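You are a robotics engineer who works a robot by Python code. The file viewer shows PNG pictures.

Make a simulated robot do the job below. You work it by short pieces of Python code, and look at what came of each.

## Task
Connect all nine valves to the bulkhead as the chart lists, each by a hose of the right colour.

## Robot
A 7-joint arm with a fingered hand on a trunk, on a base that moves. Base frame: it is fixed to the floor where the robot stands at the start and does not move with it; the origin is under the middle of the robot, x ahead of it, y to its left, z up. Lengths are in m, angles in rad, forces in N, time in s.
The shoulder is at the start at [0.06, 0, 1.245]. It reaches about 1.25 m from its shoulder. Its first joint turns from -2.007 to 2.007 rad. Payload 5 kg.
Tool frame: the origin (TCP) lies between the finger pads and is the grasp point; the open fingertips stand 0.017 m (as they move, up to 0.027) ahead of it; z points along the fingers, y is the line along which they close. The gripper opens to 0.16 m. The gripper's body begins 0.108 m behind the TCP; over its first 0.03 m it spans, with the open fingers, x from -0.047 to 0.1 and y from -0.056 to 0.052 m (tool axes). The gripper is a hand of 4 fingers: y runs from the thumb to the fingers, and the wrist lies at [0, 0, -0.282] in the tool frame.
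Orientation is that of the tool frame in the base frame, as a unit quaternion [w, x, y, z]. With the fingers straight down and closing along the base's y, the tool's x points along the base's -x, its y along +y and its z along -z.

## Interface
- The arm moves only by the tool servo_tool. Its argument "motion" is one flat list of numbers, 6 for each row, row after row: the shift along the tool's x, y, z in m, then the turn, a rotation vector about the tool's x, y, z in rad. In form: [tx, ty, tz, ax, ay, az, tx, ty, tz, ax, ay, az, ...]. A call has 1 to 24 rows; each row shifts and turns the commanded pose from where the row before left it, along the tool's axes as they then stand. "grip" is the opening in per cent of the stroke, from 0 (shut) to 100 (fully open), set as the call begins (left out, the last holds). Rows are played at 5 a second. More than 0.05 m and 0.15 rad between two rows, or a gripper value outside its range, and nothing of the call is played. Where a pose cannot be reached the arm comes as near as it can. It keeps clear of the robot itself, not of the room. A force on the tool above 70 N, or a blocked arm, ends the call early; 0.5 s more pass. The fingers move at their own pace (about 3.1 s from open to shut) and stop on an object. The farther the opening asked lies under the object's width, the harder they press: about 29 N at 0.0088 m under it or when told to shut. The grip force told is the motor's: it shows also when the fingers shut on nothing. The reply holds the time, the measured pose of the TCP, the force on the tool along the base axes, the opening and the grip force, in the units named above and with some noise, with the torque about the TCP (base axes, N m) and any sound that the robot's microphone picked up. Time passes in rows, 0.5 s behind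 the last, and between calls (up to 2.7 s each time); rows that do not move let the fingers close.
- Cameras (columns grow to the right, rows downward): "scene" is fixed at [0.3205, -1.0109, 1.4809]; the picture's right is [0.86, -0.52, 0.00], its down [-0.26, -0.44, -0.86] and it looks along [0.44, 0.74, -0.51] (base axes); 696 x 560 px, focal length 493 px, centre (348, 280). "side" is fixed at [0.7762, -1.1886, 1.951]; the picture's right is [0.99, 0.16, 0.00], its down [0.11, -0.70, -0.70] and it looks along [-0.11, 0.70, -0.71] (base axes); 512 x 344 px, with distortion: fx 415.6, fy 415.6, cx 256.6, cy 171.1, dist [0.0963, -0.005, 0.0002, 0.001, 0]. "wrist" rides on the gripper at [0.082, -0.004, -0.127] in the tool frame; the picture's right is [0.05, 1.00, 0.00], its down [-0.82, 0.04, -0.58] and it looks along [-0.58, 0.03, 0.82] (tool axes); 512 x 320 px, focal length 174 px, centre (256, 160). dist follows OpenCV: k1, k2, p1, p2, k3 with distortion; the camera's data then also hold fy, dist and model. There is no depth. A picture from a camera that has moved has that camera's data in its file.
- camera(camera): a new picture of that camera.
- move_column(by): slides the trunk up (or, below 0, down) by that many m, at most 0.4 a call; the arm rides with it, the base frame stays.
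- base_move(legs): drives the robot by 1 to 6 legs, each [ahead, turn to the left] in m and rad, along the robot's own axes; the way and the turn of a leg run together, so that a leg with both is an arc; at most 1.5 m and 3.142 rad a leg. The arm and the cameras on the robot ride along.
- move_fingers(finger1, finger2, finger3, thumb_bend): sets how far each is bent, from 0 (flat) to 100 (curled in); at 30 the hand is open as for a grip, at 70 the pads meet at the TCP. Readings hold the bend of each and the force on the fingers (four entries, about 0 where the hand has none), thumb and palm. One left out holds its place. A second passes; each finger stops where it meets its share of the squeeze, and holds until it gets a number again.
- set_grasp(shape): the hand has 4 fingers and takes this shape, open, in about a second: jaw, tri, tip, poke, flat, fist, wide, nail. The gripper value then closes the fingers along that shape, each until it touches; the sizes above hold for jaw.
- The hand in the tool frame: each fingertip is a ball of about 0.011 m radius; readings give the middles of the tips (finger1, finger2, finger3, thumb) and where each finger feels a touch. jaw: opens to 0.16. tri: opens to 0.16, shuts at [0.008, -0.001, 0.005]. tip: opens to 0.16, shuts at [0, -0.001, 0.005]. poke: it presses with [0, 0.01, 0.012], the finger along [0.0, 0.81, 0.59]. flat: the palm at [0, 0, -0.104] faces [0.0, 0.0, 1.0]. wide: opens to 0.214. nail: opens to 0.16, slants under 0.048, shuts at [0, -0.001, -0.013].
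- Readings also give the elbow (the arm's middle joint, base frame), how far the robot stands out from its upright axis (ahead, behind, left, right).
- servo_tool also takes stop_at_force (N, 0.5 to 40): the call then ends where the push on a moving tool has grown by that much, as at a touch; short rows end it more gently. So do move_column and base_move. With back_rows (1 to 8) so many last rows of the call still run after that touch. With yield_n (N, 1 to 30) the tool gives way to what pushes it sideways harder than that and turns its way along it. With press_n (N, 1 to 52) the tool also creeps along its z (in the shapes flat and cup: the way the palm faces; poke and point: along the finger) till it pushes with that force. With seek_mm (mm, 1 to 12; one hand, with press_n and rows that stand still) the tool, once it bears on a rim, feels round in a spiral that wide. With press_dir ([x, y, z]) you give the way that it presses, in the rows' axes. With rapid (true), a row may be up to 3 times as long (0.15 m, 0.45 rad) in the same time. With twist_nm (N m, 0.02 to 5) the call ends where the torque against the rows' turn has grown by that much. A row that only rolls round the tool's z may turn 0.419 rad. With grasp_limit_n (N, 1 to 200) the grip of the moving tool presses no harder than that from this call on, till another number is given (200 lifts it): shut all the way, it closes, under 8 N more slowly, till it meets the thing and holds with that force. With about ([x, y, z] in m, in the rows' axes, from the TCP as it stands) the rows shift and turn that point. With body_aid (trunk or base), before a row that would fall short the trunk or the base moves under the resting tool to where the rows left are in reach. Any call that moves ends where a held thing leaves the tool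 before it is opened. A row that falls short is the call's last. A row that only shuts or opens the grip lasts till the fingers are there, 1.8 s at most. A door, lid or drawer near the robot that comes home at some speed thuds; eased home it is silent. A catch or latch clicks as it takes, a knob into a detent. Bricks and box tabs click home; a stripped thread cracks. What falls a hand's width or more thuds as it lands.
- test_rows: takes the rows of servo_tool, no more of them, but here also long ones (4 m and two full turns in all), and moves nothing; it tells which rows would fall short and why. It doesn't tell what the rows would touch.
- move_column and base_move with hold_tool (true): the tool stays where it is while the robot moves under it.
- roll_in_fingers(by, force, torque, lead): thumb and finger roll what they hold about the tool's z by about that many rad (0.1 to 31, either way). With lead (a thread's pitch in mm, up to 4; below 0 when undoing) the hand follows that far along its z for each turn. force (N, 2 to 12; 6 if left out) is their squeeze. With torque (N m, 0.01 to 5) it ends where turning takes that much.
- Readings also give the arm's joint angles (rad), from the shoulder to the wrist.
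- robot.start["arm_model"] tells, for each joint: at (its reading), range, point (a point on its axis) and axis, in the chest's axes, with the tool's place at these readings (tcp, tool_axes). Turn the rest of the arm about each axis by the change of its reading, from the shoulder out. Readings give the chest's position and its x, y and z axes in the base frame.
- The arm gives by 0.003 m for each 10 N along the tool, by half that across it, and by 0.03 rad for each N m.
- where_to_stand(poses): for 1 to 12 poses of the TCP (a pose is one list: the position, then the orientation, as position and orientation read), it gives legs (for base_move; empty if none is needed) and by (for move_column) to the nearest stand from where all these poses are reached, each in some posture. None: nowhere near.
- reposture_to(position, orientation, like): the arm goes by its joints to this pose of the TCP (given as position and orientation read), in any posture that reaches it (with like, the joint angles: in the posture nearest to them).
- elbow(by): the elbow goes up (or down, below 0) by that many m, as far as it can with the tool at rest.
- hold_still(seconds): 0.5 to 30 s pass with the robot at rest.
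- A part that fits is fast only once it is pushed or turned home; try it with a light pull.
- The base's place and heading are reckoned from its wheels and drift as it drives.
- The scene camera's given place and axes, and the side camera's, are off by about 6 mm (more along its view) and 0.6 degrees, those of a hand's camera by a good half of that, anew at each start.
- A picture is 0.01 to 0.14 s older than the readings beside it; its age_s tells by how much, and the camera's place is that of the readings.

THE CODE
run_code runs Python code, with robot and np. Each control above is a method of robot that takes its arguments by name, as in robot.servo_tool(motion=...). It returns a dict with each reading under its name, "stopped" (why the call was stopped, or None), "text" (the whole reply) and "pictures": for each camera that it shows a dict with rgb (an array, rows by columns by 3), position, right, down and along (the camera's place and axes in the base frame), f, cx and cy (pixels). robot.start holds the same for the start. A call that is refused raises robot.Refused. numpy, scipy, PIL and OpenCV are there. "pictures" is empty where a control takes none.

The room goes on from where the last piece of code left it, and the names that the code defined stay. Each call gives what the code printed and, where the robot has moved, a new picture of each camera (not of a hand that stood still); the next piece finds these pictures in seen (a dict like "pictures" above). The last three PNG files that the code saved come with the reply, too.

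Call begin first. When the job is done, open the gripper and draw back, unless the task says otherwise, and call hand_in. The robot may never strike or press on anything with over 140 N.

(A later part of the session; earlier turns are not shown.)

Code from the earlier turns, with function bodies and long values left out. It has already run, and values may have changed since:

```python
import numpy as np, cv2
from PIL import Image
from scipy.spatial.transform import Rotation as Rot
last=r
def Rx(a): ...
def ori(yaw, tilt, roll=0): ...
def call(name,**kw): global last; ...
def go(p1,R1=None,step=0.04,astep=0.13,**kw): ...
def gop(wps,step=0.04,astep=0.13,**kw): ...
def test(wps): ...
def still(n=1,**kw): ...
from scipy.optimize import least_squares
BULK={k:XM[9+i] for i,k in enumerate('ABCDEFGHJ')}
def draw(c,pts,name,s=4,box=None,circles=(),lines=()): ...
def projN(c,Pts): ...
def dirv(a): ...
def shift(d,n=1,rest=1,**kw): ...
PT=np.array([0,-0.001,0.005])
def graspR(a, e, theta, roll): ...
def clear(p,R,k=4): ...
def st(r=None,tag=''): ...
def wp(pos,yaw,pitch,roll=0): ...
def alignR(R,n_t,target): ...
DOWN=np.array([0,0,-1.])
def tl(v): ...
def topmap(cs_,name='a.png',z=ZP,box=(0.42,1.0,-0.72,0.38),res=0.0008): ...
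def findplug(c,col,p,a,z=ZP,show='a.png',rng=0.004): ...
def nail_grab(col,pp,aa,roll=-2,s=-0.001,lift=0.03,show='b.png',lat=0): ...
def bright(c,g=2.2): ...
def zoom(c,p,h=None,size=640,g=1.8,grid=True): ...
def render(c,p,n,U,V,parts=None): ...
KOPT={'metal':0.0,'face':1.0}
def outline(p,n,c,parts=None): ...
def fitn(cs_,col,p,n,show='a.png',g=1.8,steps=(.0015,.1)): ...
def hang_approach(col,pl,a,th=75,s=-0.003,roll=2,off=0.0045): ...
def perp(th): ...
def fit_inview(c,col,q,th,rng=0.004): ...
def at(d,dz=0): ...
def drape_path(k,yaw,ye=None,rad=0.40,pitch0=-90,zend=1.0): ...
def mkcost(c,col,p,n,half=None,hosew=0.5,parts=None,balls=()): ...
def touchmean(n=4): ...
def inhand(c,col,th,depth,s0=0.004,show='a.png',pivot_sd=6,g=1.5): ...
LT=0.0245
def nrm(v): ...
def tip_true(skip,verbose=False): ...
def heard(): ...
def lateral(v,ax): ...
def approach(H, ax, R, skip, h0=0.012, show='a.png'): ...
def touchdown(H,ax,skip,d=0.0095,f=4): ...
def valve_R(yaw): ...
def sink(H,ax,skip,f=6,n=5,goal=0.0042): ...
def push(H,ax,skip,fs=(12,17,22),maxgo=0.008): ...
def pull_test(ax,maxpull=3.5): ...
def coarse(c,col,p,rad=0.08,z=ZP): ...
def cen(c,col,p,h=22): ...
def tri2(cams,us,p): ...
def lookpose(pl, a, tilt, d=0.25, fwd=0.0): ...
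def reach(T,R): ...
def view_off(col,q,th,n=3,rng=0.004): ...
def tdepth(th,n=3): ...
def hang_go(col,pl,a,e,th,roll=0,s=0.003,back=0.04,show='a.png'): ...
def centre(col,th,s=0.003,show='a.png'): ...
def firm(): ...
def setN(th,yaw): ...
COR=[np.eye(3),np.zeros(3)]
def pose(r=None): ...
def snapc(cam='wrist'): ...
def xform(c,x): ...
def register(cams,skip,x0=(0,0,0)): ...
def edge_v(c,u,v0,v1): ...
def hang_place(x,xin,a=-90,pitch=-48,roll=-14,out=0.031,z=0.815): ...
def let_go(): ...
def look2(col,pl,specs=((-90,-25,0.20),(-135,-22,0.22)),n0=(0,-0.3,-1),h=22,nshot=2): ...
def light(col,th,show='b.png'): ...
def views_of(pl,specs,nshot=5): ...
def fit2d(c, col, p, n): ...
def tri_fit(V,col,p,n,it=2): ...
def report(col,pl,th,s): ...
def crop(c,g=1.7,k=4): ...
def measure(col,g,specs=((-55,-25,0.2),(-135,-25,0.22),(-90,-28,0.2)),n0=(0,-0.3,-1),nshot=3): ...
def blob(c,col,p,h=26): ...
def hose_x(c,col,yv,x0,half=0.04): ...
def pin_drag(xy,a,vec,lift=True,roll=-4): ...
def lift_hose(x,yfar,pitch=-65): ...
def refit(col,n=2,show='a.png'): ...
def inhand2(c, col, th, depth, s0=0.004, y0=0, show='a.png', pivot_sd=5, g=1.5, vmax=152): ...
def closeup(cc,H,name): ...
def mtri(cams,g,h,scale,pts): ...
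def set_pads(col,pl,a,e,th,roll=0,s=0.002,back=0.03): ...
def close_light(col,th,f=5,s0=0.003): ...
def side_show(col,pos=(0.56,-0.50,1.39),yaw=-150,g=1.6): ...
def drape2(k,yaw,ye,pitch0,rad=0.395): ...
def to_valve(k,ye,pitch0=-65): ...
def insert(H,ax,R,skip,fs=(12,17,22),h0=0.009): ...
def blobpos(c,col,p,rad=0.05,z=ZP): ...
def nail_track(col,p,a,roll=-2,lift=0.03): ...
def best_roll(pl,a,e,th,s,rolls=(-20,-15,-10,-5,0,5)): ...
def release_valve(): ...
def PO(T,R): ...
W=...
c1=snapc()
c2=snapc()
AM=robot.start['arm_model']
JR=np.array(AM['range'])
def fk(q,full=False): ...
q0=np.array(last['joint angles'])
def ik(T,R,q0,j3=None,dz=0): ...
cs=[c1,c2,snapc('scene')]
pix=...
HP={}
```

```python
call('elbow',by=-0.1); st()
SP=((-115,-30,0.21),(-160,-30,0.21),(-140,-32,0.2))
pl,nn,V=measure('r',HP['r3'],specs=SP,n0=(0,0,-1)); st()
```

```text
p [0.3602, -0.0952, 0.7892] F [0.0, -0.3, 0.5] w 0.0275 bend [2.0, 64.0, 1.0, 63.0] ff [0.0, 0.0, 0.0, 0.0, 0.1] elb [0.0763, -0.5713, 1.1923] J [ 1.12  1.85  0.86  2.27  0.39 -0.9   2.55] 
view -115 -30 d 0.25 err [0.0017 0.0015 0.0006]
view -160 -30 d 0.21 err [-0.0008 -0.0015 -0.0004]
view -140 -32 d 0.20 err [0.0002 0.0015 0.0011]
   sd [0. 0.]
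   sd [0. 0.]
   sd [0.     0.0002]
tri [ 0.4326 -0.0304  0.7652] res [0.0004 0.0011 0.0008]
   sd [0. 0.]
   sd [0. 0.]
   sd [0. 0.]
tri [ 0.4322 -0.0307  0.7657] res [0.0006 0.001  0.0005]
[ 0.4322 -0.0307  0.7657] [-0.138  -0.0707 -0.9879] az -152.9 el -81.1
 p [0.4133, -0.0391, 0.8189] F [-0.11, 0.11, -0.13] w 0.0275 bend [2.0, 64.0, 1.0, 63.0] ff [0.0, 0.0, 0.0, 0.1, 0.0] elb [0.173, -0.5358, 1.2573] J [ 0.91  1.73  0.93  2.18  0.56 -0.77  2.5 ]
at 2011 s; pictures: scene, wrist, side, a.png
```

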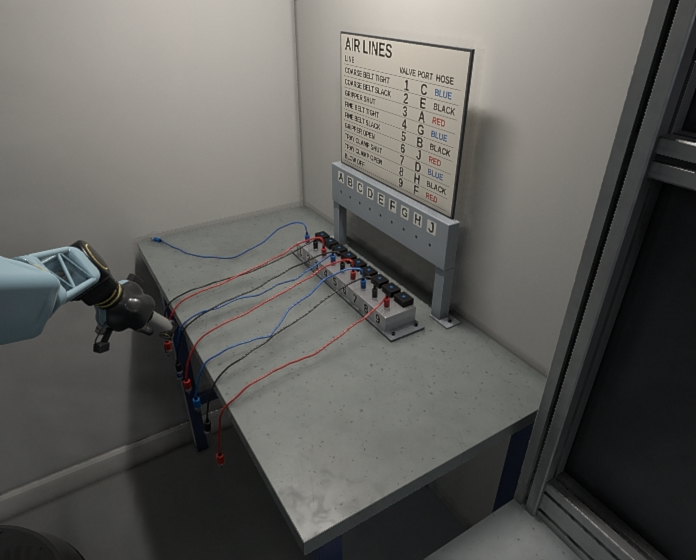

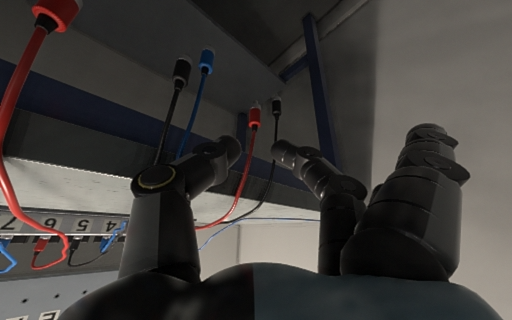

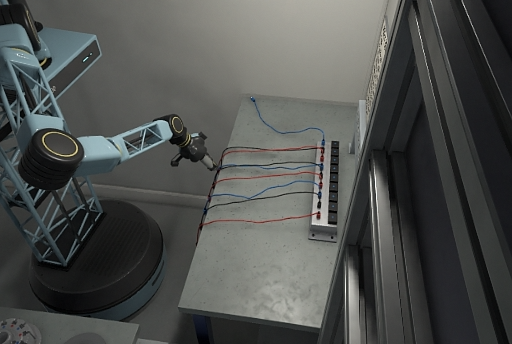

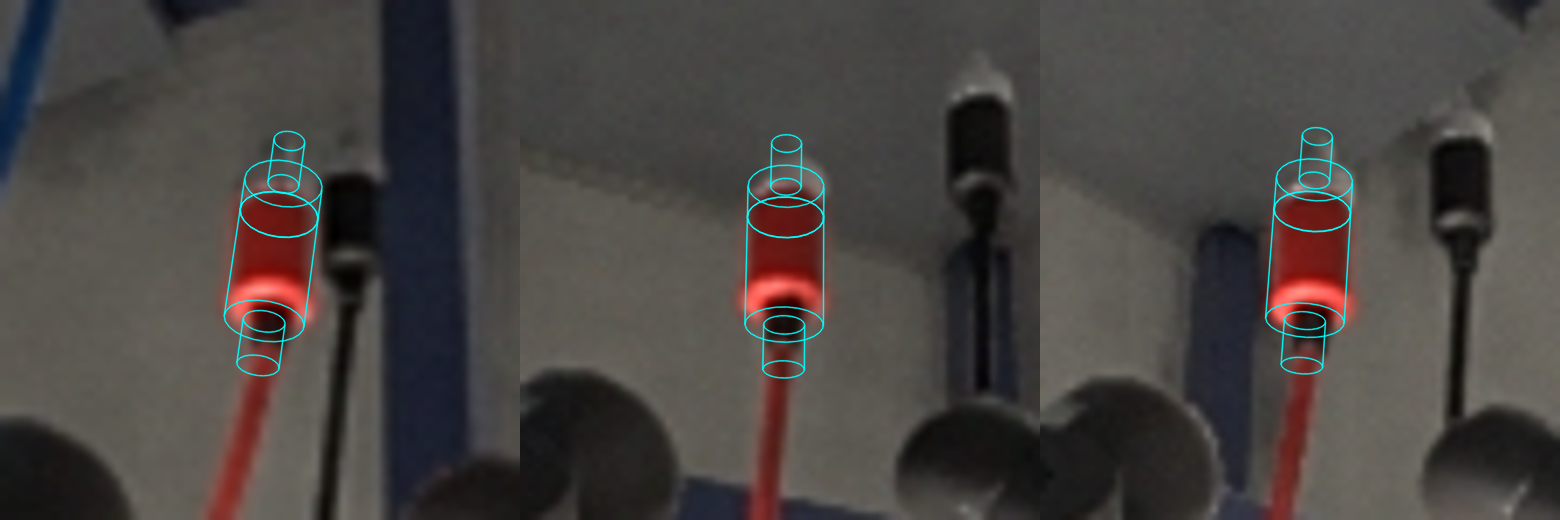

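```python
TH=58; AZ=-150
pl=tri_fit(V,'r',pl,DOWN,it=1)
c=set_pads('r',pl,AZ,-90,TH,roll=0,s=0.003,back=0.035); st()
```

```text
sd [0. 0.]
   sd [0. 0.]
   sd [0.     0.0002]
tri [ 0.4326 -0.0303  0.7652] res [0.0004 0.001  0.0007]
clear [(0.0091, 'thp', 'table'), (0.0125, 'thd', 'table'), (0.0171, 'thm', 'table')] reach 0.551
  predicted axial -0.0004 lat -0.0002 depth -0.0027 | seen-minus-predicted axial -0.0011 lat -0.0003 yaw 1.4 w 0.0275 [0.0, 0.1, 0.1, 0.0, 0.0, 0.1] None
  predicted axial 0.0010 lat -0.0009 depth 0.0017 | seen-minus-predicted axial 0.0001 lat 0.0011 yaw 1.0 w 0.0275 [0.0, 0.0, 0.0, 0.0, 0.0, 0.0] None
  predicted axial 0.0011 lat -0.0003 depth 0.0000 | seen-minus-predicted axial -0.0014 lat -0.0002 yaw 1.5 w 0.0275 [0.1, 0.0, 0.0, 0.1, 0.0, 0.1] None
 p [0.4293, -0.026, 0.7735] F [0.2, 0.0, -0.2] w 0.0275 bend [2.0, 64.0, 1.0, 63.0] ff [0.1, 0.0, 0.0, 0.1, 0.0] elb [0.2018, -0.4988, 1.2253] J [ 0.82  1.8   0.89  2.1   0.42 -0.85  2.77]
at 2022 s; pictures: scene, wrist, side, a.png
```

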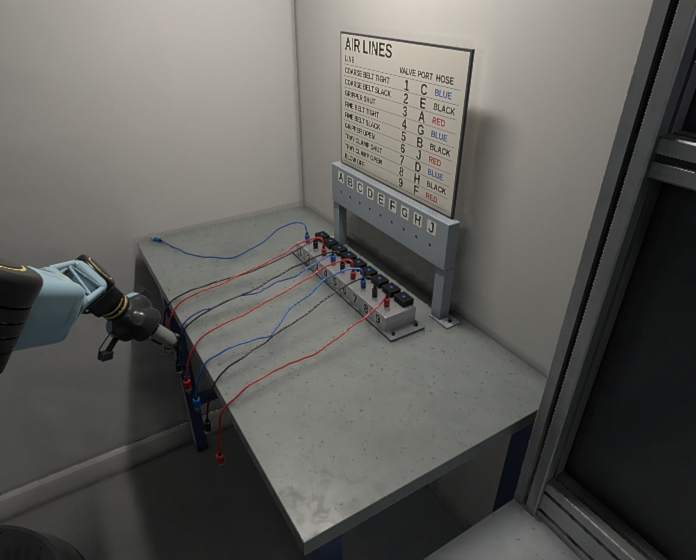

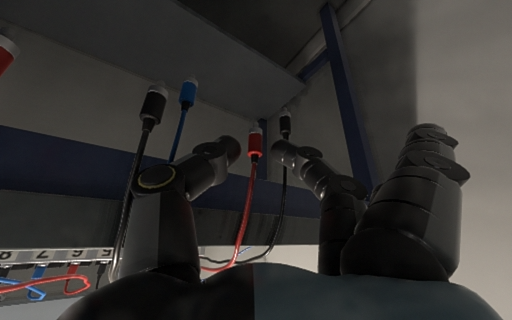

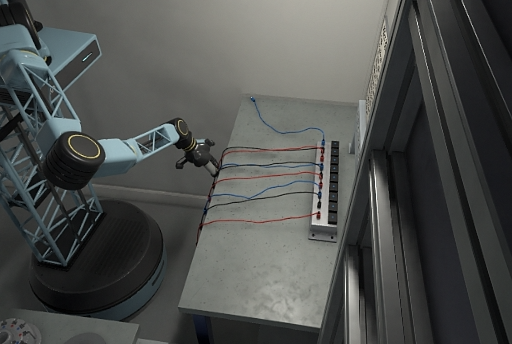

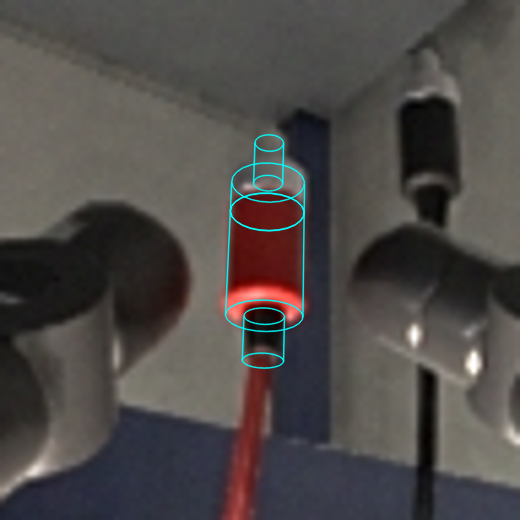

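```python
d,Q,N=close_light('r',TH,5); print(d,Q,N,last['touch'])
```

```text
p [0.4294, -0.0261, 0.7735] F [-0.19, -0.06, -0.22] w 0.1149 bend [14.0, 67.0, 14.0, 69.0] ff [0.1, 4.8, 0.0, 0.1, 4.8] elb [0.2018, -0.4988, 1.2253] J [ 0.82  1.8   0.89  2.1   0.42 -0.85  2.77] 
depth -0.0014780162445591008
in hand s 0.0032 y 0.0007 yaw -1.1 theta 49.1 -231.2
-0.0014780162445591008 [0.0032 0.0007 0.0056] [ 0.6545 -0.0199  0.7558] [None, [0.0009, 0.0078, 0.0059], None, [0.0009, -0.0043, 0.0036]]
at 2026 s; pictures: scene, wrist, side, b.png
```

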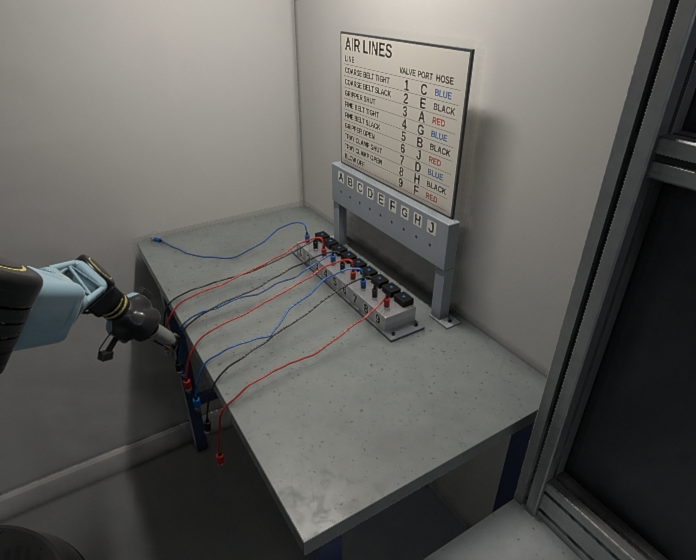

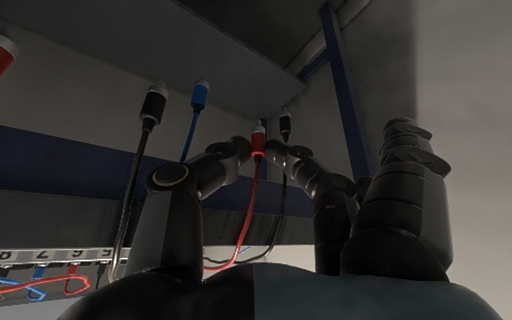

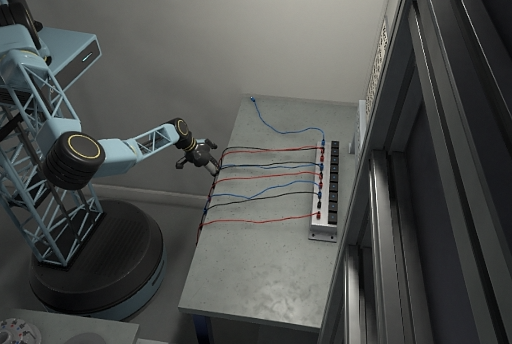

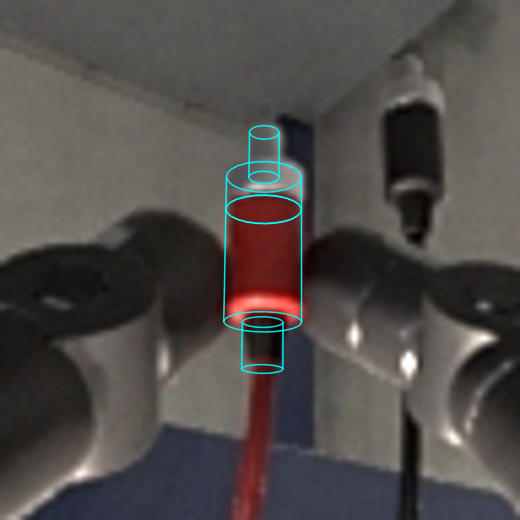

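```python
still(3,grip=0,grasp_limit_n=12); firm()
TH=54; N=setN(TH,0)
def carry1(pl,yp,az=-150):
    y0=pl[1]
    return [wp((pl[0]-0.015,y0,pl[2]+0.03),az,-88),wp((0.41,y0,0.86),az,-75),wp((0.46,y0,0.97),az+5,-55),wp((0.56,0.7*y0+0.3*yp,1.07),-110,-40),wp((0.66,0.3*y0+0.7*yp,1.11),-50,-25),wp((0.74,yp,1.10),0,-10)]
W=carry1(pl,BULK['A'][1]); print(test(W).split('\n')[0],[clear(*w,1) for w in W])
gop(W[:3],step=0.015); still(1); st()
```

```text
firm p [0.4294, -0.026, 0.7735] F [-0.17, 0.05, 0.13] w 0.1291 bend [0.0, 68.0, 1.0, 69.0] ff [0.1, 27.3, 0.1, 0.0, 26.8] elb [0.2018, -0.4988, 1.2253] J [ 0.82  1.8   0.89  2.1   0.42 -0.85  2.77] 
every row is in reach [[(0.0181, 'th', 'table')], [(0.0268, 'th', 'table')], [(0.1077, 'th', 'table')], [(0.2068, 'th', 'table')], [(0.1975, 'wr', 'lwall')], [(0.1913, 'f1', 'bulk')]]
 p [0.4622, -0.0235, 0.9754] F [-0.18, 0.08, -0.28] w 0.1292 bend [0.0, 68.0, 1.0, 69.0] ff [0.0, 27.0, 0.0, 0.0, 25.9] elb [0.2911, -0.4284, 1.4089] J [ 0.61  1.45  1.26  1.98  1.54 -1.22  2.24]
at 2035 s; pictures: scene, wrist, side
```

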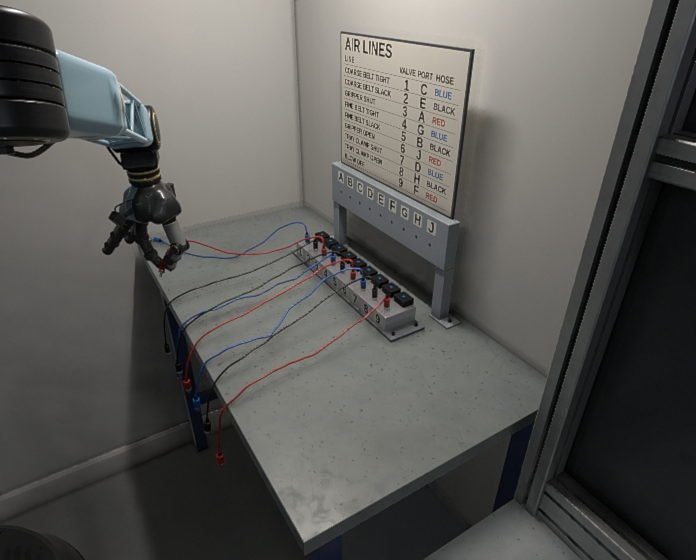

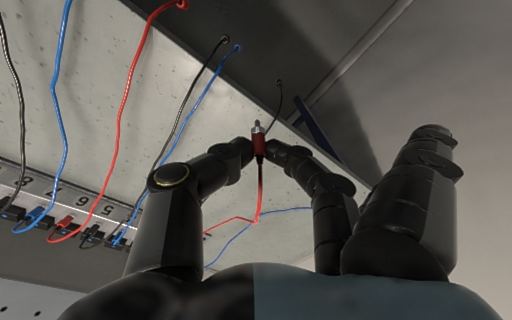

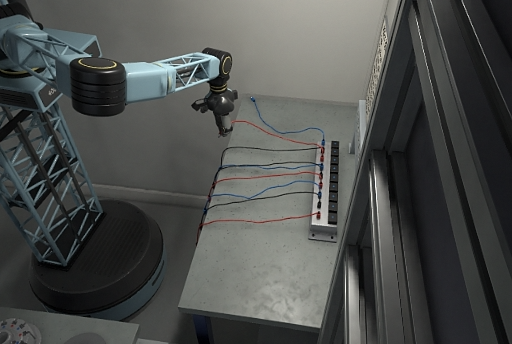

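```python
gop(W[3:],step=0.015,astep=0.1); still(2); st()
q,n_=refit('r',show='a.png')
```

```text
p [0.7336, 0.0458, 1.1016] F [0.14, 0.15, -0.05] w 0.1289 bend [0.0, 68.0, 1.0, 69.0] ff [0.0, 26.5, 0.0, 0.0, 25.5] elb [0.3283, -0.3177, 1.4989] J [ 0.37  1.26  1.14  1.73  0.96 -0.96  0.04] 
in hand s 0.0033 y 0.0021 yaw -4.0 theta 49.7 -169.6
in hand s 0.0034 y 0.0024 yaw -3.2 theta 49.1 -168.1
depth -0.002965900154509292 [0.0044 0.0023 0.0048] [ 0.6499 -0.0628  0.7574]
at 2045 s; pictures: scene, wrist, side, a.png
```

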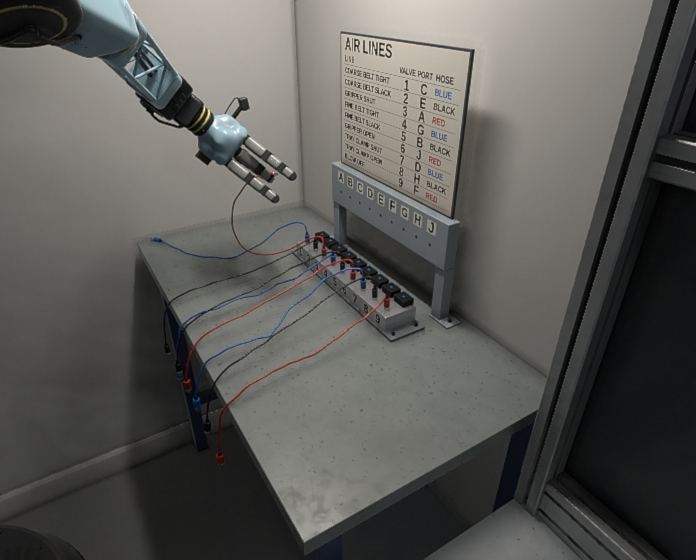

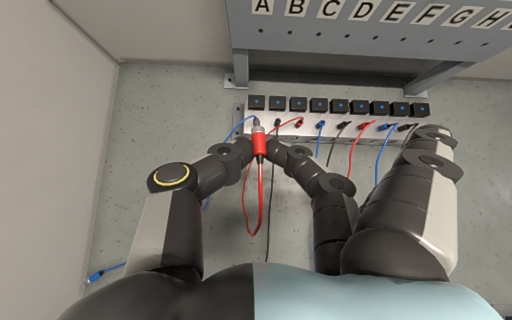

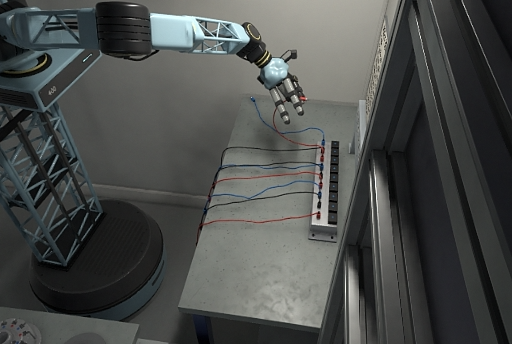

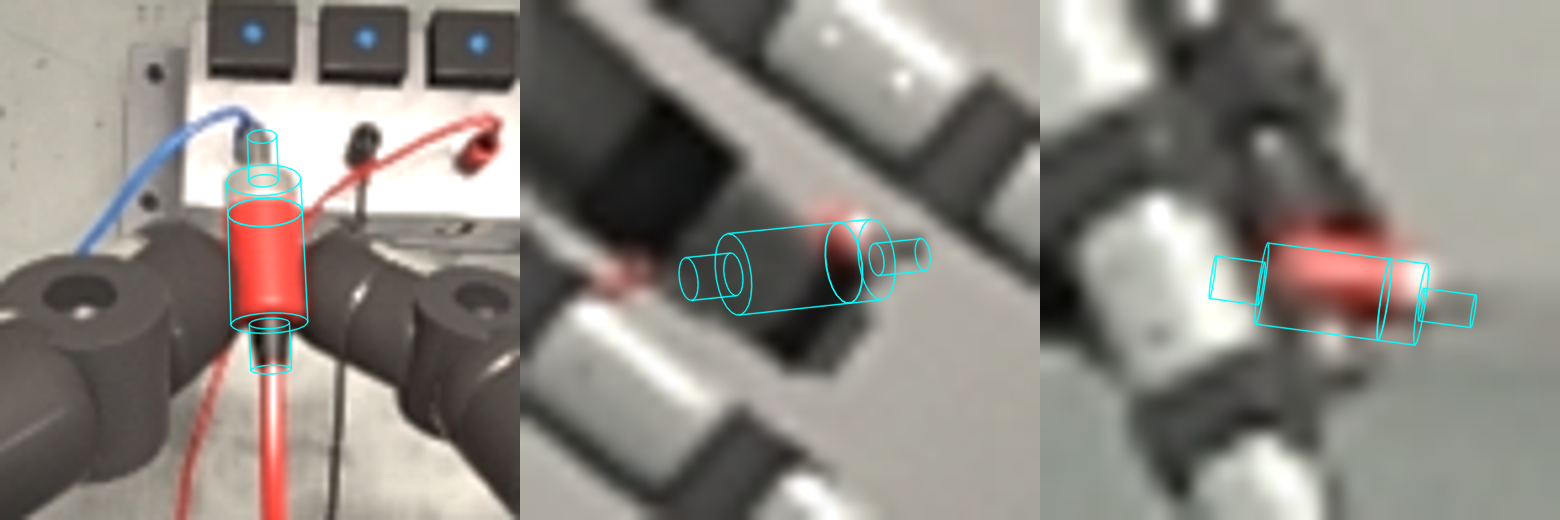

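```python
AX=nrm(np.array([1,0.004,0.]))
def bulk_R(roll=15): return alignR(graspR(0,0,np.degrees(np.arctan2(N[2],N[0])),roll),N,AX)
def check(col,cands,g=1.3):
    cc=snapc(); u=projN(cc,cc['tcp']+cc['Rt']@(Q+0.010*N)).astype(int); box=(u[0]-30,u[1]-35,u[0]+30,u[1]+35)
    ims=[draw(bright(cc,g),[],None,9,box,lines=outline(cc['tcp']+cc['Rt']@q_,cc['Rt']@n_,cc)) for q_,n_ in cands]
    Image.fromarray(np.hstack(ims+[draw(bright(cc,g),[],None,9,box)])).save('a.png')
Q,N=q,setN(50,-3); TH=50
H=BULK['A']; Rb=bulk_R(15); skip=tuple(range(10))
T=H-AX*0.012-Rb@(Q+LT*N); print(clear(T,Rb,3),clear(T+AX*0.021,Rb,3),reach(T,Rb))
W=[(T-AX*0.06+[0,0,0.03],Rb),(T-AX*0.02,Rb)]; print(test(W+[(T+AX*0.025,Rb)]).split('\n')[0]); gop(W,step=0.015); go(T,Rb,step=0.01,stop_at_force=3); still(2); st()
q,n_=refit('r',show='b.png'); check('r',[(Q,N),(q,n_)])
tp,cc=tip_true(skip,verbose=True); print(tp-H)
```

```text
[(0.0263, 'th', 'bulk'), (0.0293, 'f2', 'bulk'), (0.0309, 'f1', 'bulk')] [(0.0053, 'th', 'bulk'), (0.0083, 'f2', 'bulk'), (0.0099, 'f1', 'bulk')] 0.8345370783731421
every row is in reach
 p [0.8976, 0.0502, 1.023] F [-0.08, -0.33, -0.3] w 0.1288 bend [0.0, 68.0, 1.0, 69.0] ff [0.0, 26.4, 0.0, 0.2, 25.6] elb [0.3588, -0.2755, 1.3688] J [ 0.26  1.52  1.13  1.23  0.83 -0.64  0.06] 
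in hand s 0.0030 y 0.0025 yaw -3.3 theta 53.1 -201.3
in hand s 0.0031 y 0.0025 yaw -3.3 theta 52.6 -203.2
depth -0.003567005811847931 [0.0047 0.0025 0.0045] [ 0.6032 -0.0576  0.7955]
locate err [ 0.0001 -0.0005  0.0002  0.0013 -0.0028  0.0015] [(10, 0.1), (11, 0.2), (12, 0.1), (13, 0.2), (18, 0.1), (21, 0.3), (23, 1.7)]
[-0.0111  0.0022  0.0016]
at 2051 s; pictures: scene, wrist, side, b.png, a.png
```

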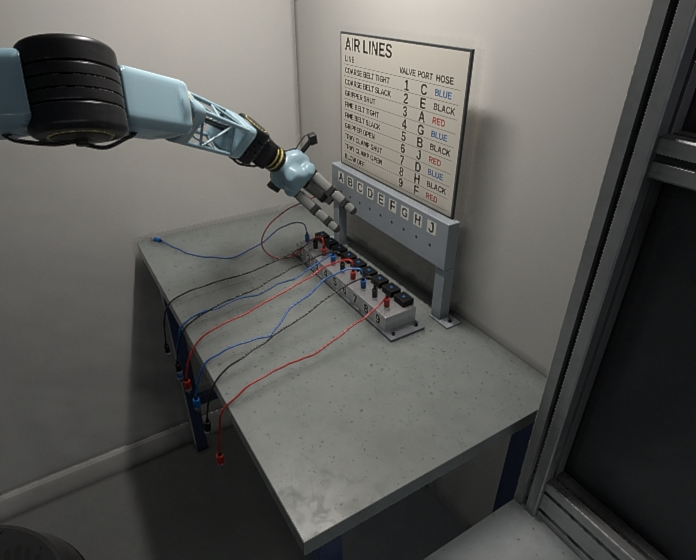

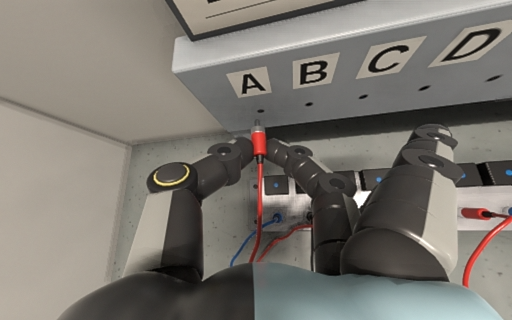

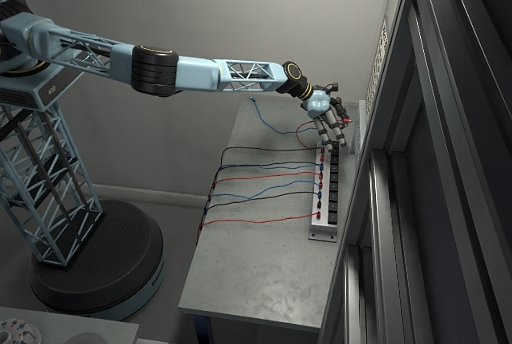

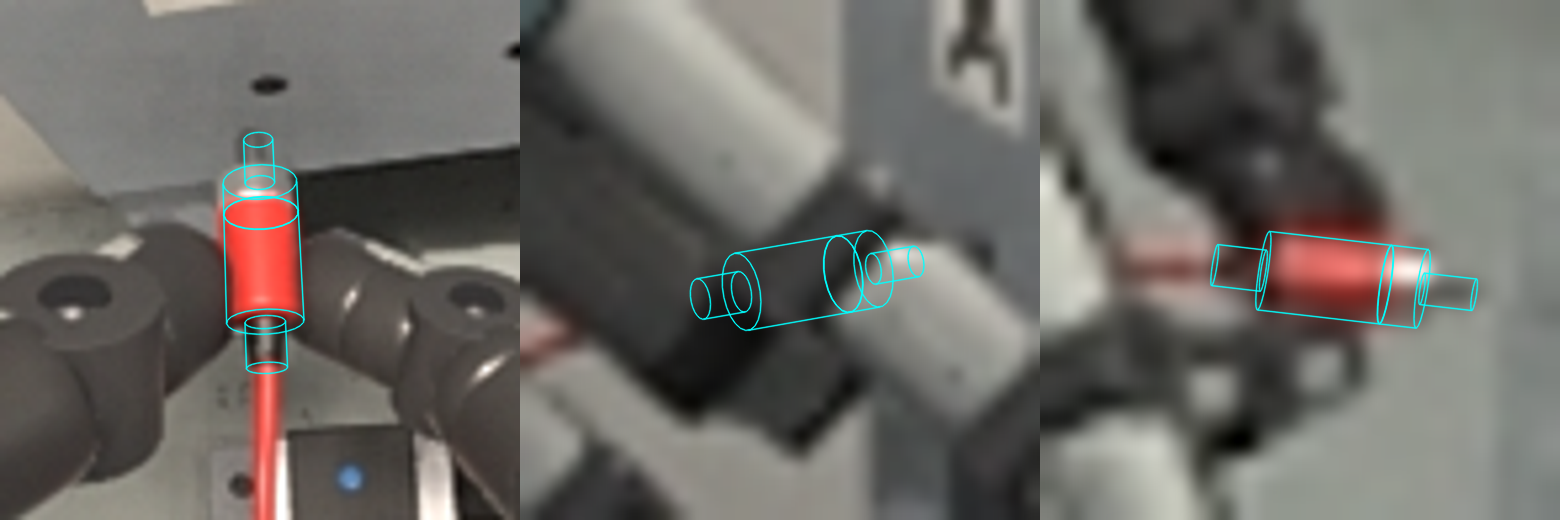

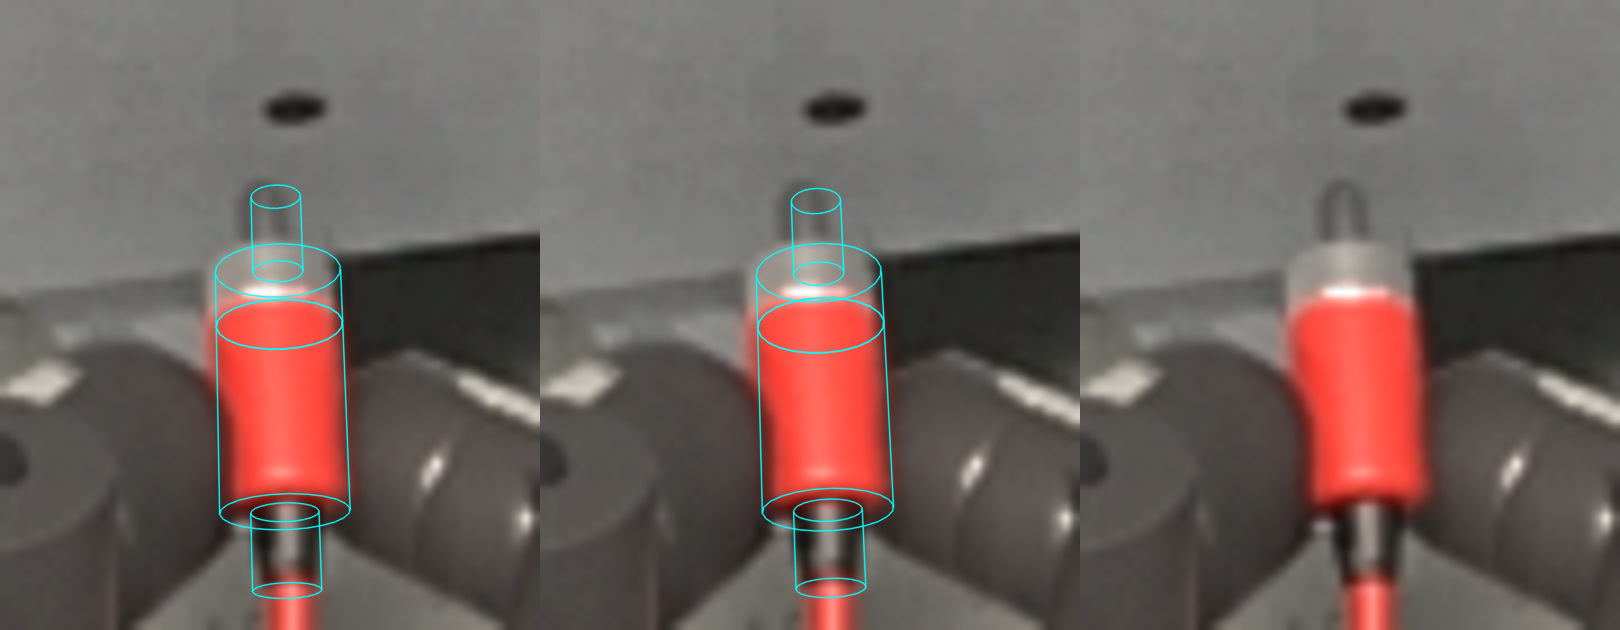

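```python
Q=np.array([0.0048,0.002,0.0048]); N=setN(52,-5); Rb=bulk_R(15)
res=insert(H,AX,Rb,skip,fs=(12,17,22)); print(res)
```

```text
locate err [-0.0006 -0.0003  0.0004  0.0002  0.001  -0.0003] [(10, 0.0), (11, 0.1), (12, 0.1), (13, 0.1), (18, 0.0), (21, 0.2), (23, 1.9)]
  gap 0.0075 lateral [-0.      0.0003  0.0006]
  gap 0.0066 lateral [ 0.     -0.0001  0.0002]
  gap 0.0027 lateral [-0.      0.001  -0.0003]
  gap 0.0024 lateral [ 0.     -0.0004 -0.0006]
STOPPED stopped in row 7: the force on the tool changed by as much as was asked; the commanded pose now lies on the row's line, as far along as the tool got
  depth 0.0022 lateral [ 0.     -0.0005 -0.0006] F [0.38, 0.95, -0.01]
  depth 0.0030 lat [ 0.     -0.0004 -0.0004] F [-3.43  0.46 -0.65] ff 27.3 False
  push 12 gone 0.0016 [-9.9, 0.0, -1.3] ff 28.6 28.1  
  push 17 gone 0.0060 [-12.9, 0.5, -2.2] ff 29.2 29.0 SNAP 
True depth 0.009849017669672826 [ 0.     -0.0001 -0.0008] [None, [0.0014, 0.0089, 0.0041], None, [0.0023, -0.003, 0.0023]]
  pull (push N, back m): [(5.2, 0.0005), (-1.5, 0.0006), (-3.1, 0.0007), (-6.0, 0.001)] HELD
True
at 2066 s; pictures: scene, wrist, side, a.png, b.png, c.png
```

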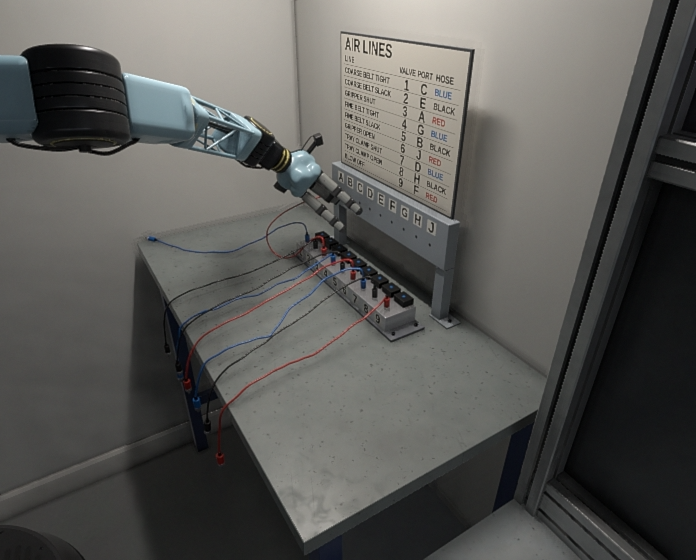

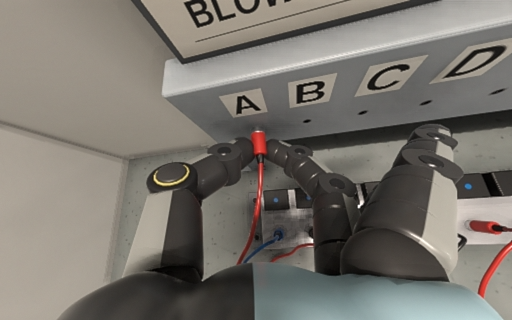

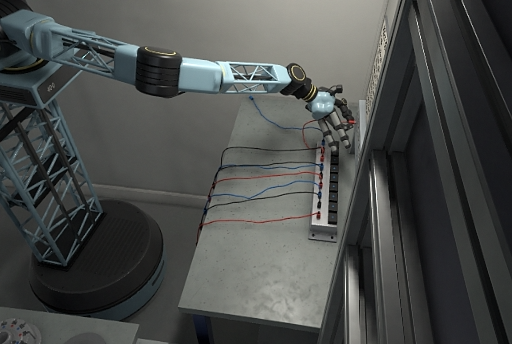

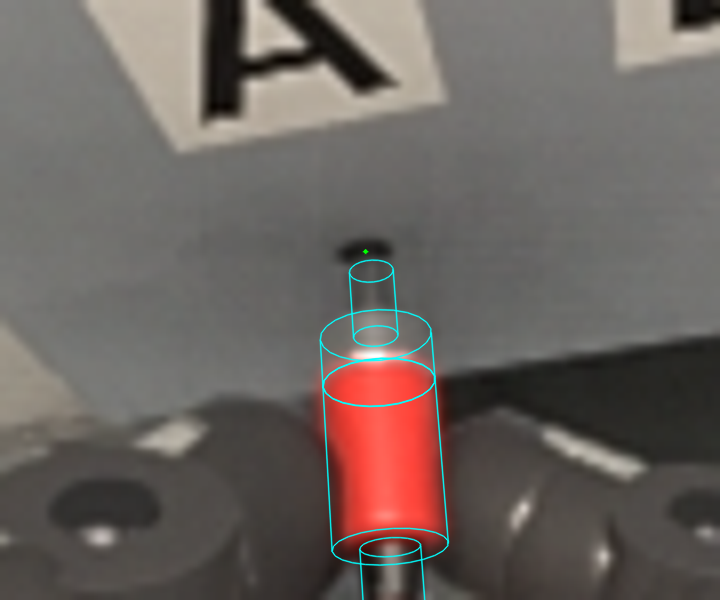

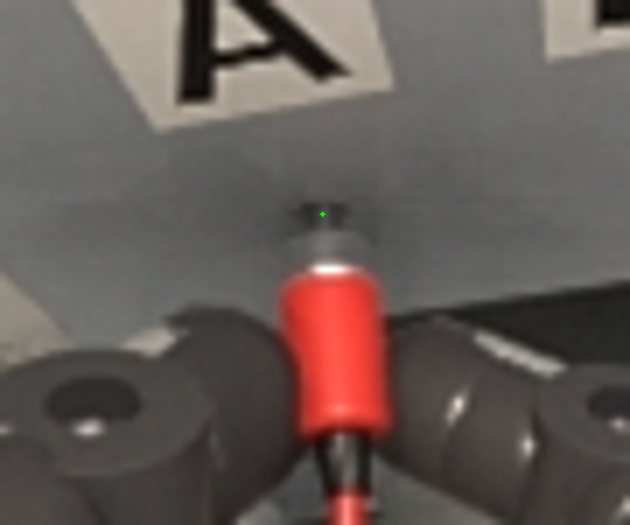

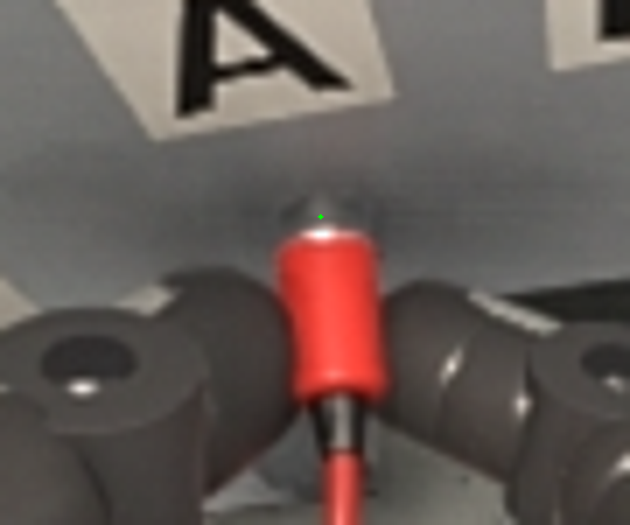

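```python
def release_bulk(dth=2):
    tb=last['bend'][3]; call('move_fingers',finger2=62,thumb_bend=tb-dth); still(1); print('  open',last['finger forces'],last['ft_force'],last.get('touch'),heard())
    R0=pose()[1]; upv=nrm(lateral(R0[:,0],AX))
    shift(upv*0.014-AX*0.008,n=4,rest=0,stop_at_force=5)
    shift(upv*0.04-AX*0.03,n=4,rest=0); shift([-0.08,0,0.06],n=4); st()
release_bulk()
p0,R0=pose(); go(np.array([0.72,-0.03,1.14]),ori(0,25)); call('set_grasp',shape='tip'); still(4,grip=17)
k=snapc('scene'); draw(bright(k,1.6),[],'a.png',3.5,(130,150,450,440))
```

```text
open [0.1, 0.1, 0.0, 0.1, 0.0, 0.0] [0.9, 0.9, -0.3] None False
 p [0.7965, 0.0278, 1.1317] F [0.0, -0.5, -0.5] w 0.1348 bend [0.0, 62.0, 0.0, 67.0] ff [0.1, 0.0, 0.0, 0.1, 0.0] elb [0.323, -0.3605, 1.4539] J [ 0.44  1.38  1.23  1.65  0.76 -0.86  0.22]
at 2076 s; pictures: scene, wrist, side, a.png
```

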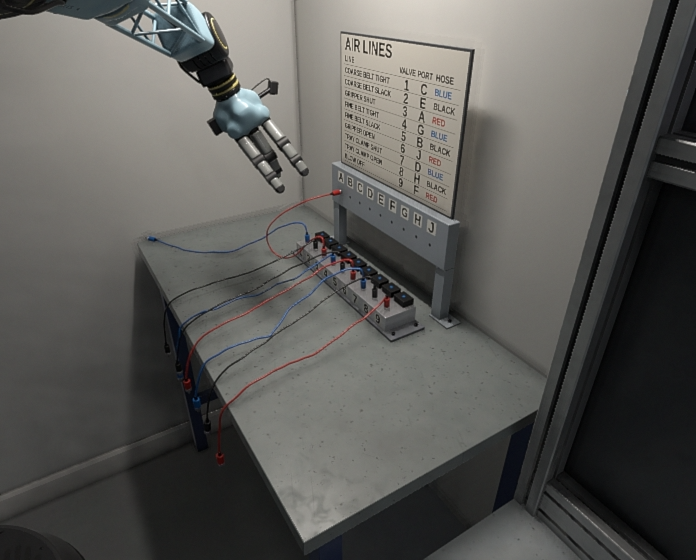

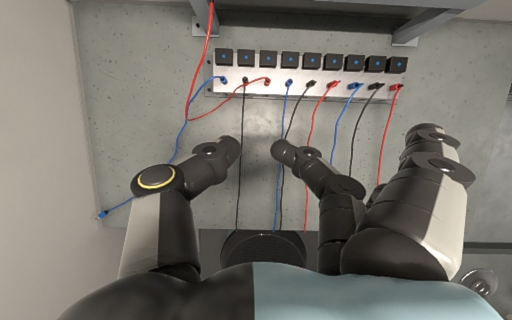

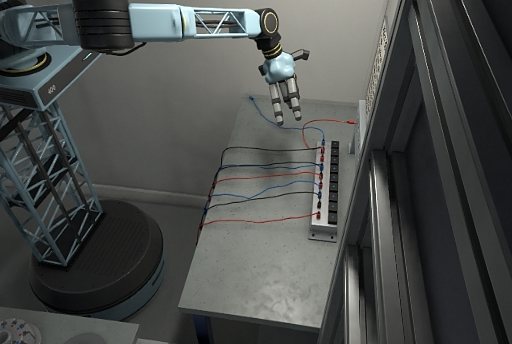

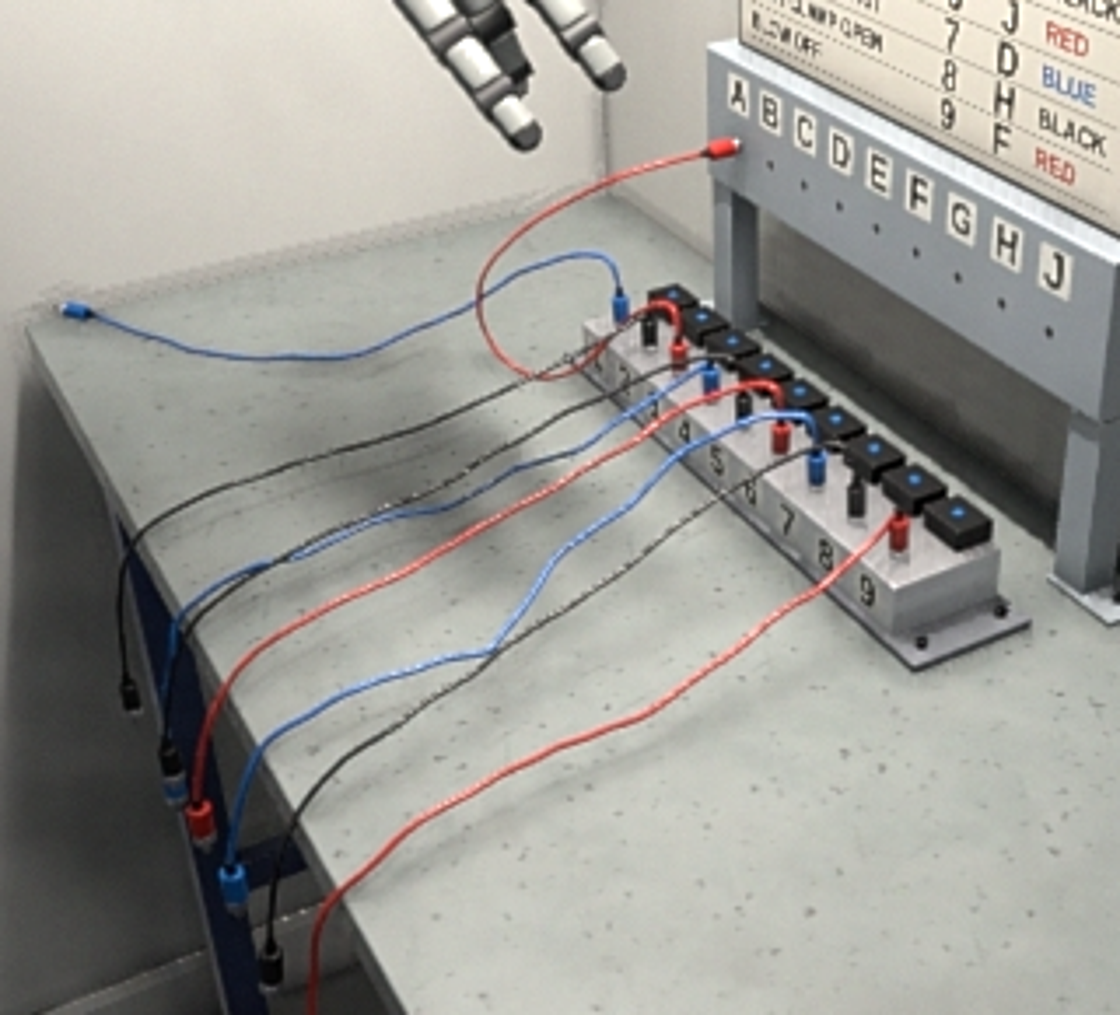

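```python
def to_front(y):
    W=[(np.array([0.56,y,1.12]),ori(-50,10)),(np.array([0.42,y,1.02]),ori(-110,-15)),(np.array([0.37,y-0.02,0.88]),ori(-130,-28))]
    t=test(W).split('\n')[0]; print(t)
    if 'every' in t: gop(W,step=0.035)
to_front(-0.11)
KOPT.update(metal=1,face=-0.2,hose=0)
SP=((-120,-32,0.23),(-165,-30,0.21),(-142,-32,0.205))
pl,nn,V=measure('k',HP['k5']+[0,0,0.003],specs=SP,n0=(-0.1,0,-1)); st()
```

```text
every row is in reach
view -120 -32 d 0.23 err [ 0.0005 -0.001  -0.001 ]
view -165 -30 d 0.21 err [-0.      0.002  -0.0007]
view -142 -32 d 0.20 err [ 0.0004 -0.0009  0.0014]
   sd [0. 0.]
   sd [0. 0.]
   sd [0. 0.]
tri [ 0.4335 -0.1133  0.7598] res [0.0008 0.001  0.0002]
   sd [0. 0.]
   sd [0. 0.]
   sd [0. 0.]
tri [ 0.4344 -0.1128  0.7596] res [0.0007 0.0009 0.0003]
[ 0.4344 -0.1128  0.7596] [ 0.0647  0.0659 -0.9957] az 45.5 el -84.7
 p [0.4128, -0.1269, 0.8208] F [-0.12, -0.32, 0.01] w 0.0266 bend [2.0, 63.0, 0.0, 63.0] ff [0.1, 0.1, 0.0, 0.1, 0.0] elb [0.1066, -0.5827, 1.2757] J [ 1.07  1.7   0.92  2.18  0.62 -0.69  2.37]
at 2088 s; pictures: scene, wrist, side, a.png
```

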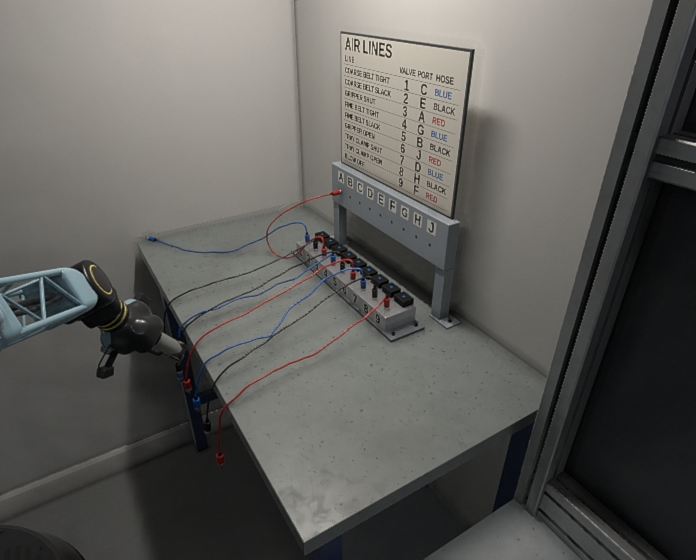

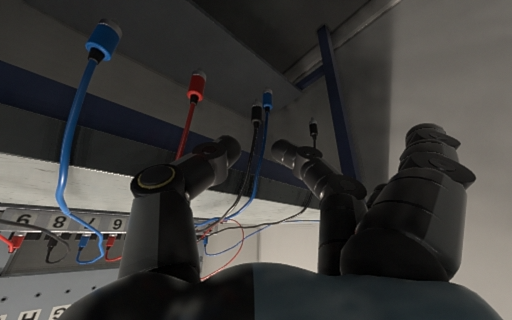

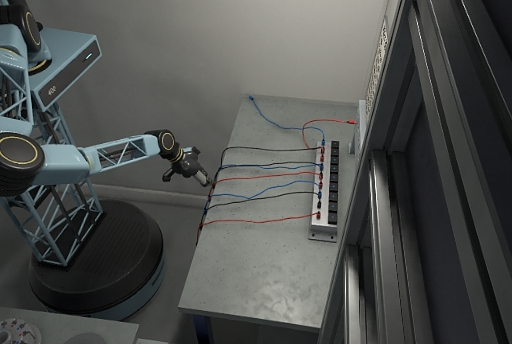

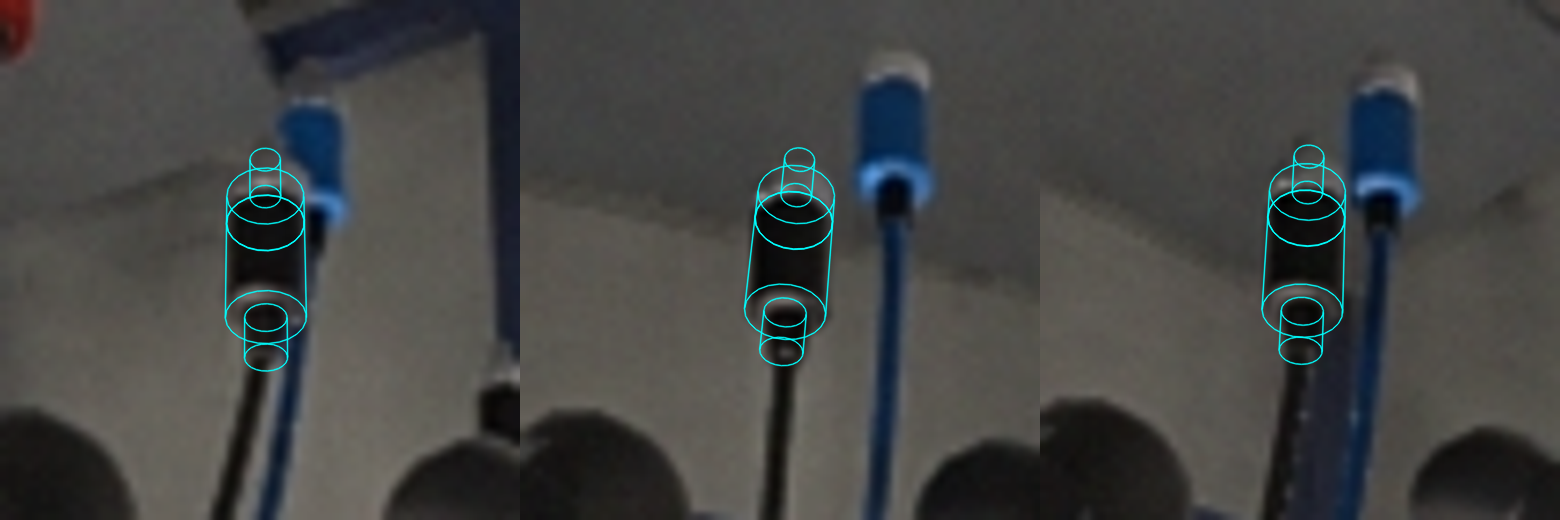

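```python
TH=58; AZ=-142
pl=np.array([0.4338,-0.113,0.7597])
c=set_pads('k',pl+0.001*dirv(AZ),AZ,-90,TH,roll=0,s=0.003,back=0.035); st()
```

```text
clear [(-0.0005, 'thp', 'table'), (0.0109, 'thd', 'table'), (0.0186, 'thm', 'table')] reach 0.566
  predicted axial -0.0003 lat 0.0006 depth 0.0013 | seen-minus-predicted axial -0.0014 lat -0.0001 yaw 1.3 w 0.0272 [0.0, 0.1, 0.1, 0.0, 0.0, 0.0] None
 p [0.431, -0.1087, 0.7663] F [-0.9, 0.49, 0.16] w 0.0272 bend [2.0, 63.0, 0.0, 63.0] ff [0.0, 0.1, 0.1, 0.0, 0.0] elb [0.1186, -0.5641, 1.2252] J [ 1.03  1.79  0.89  2.07  0.57 -0.66  2.35]
at 2094 s; pictures: scene, wrist, side, a.png
```

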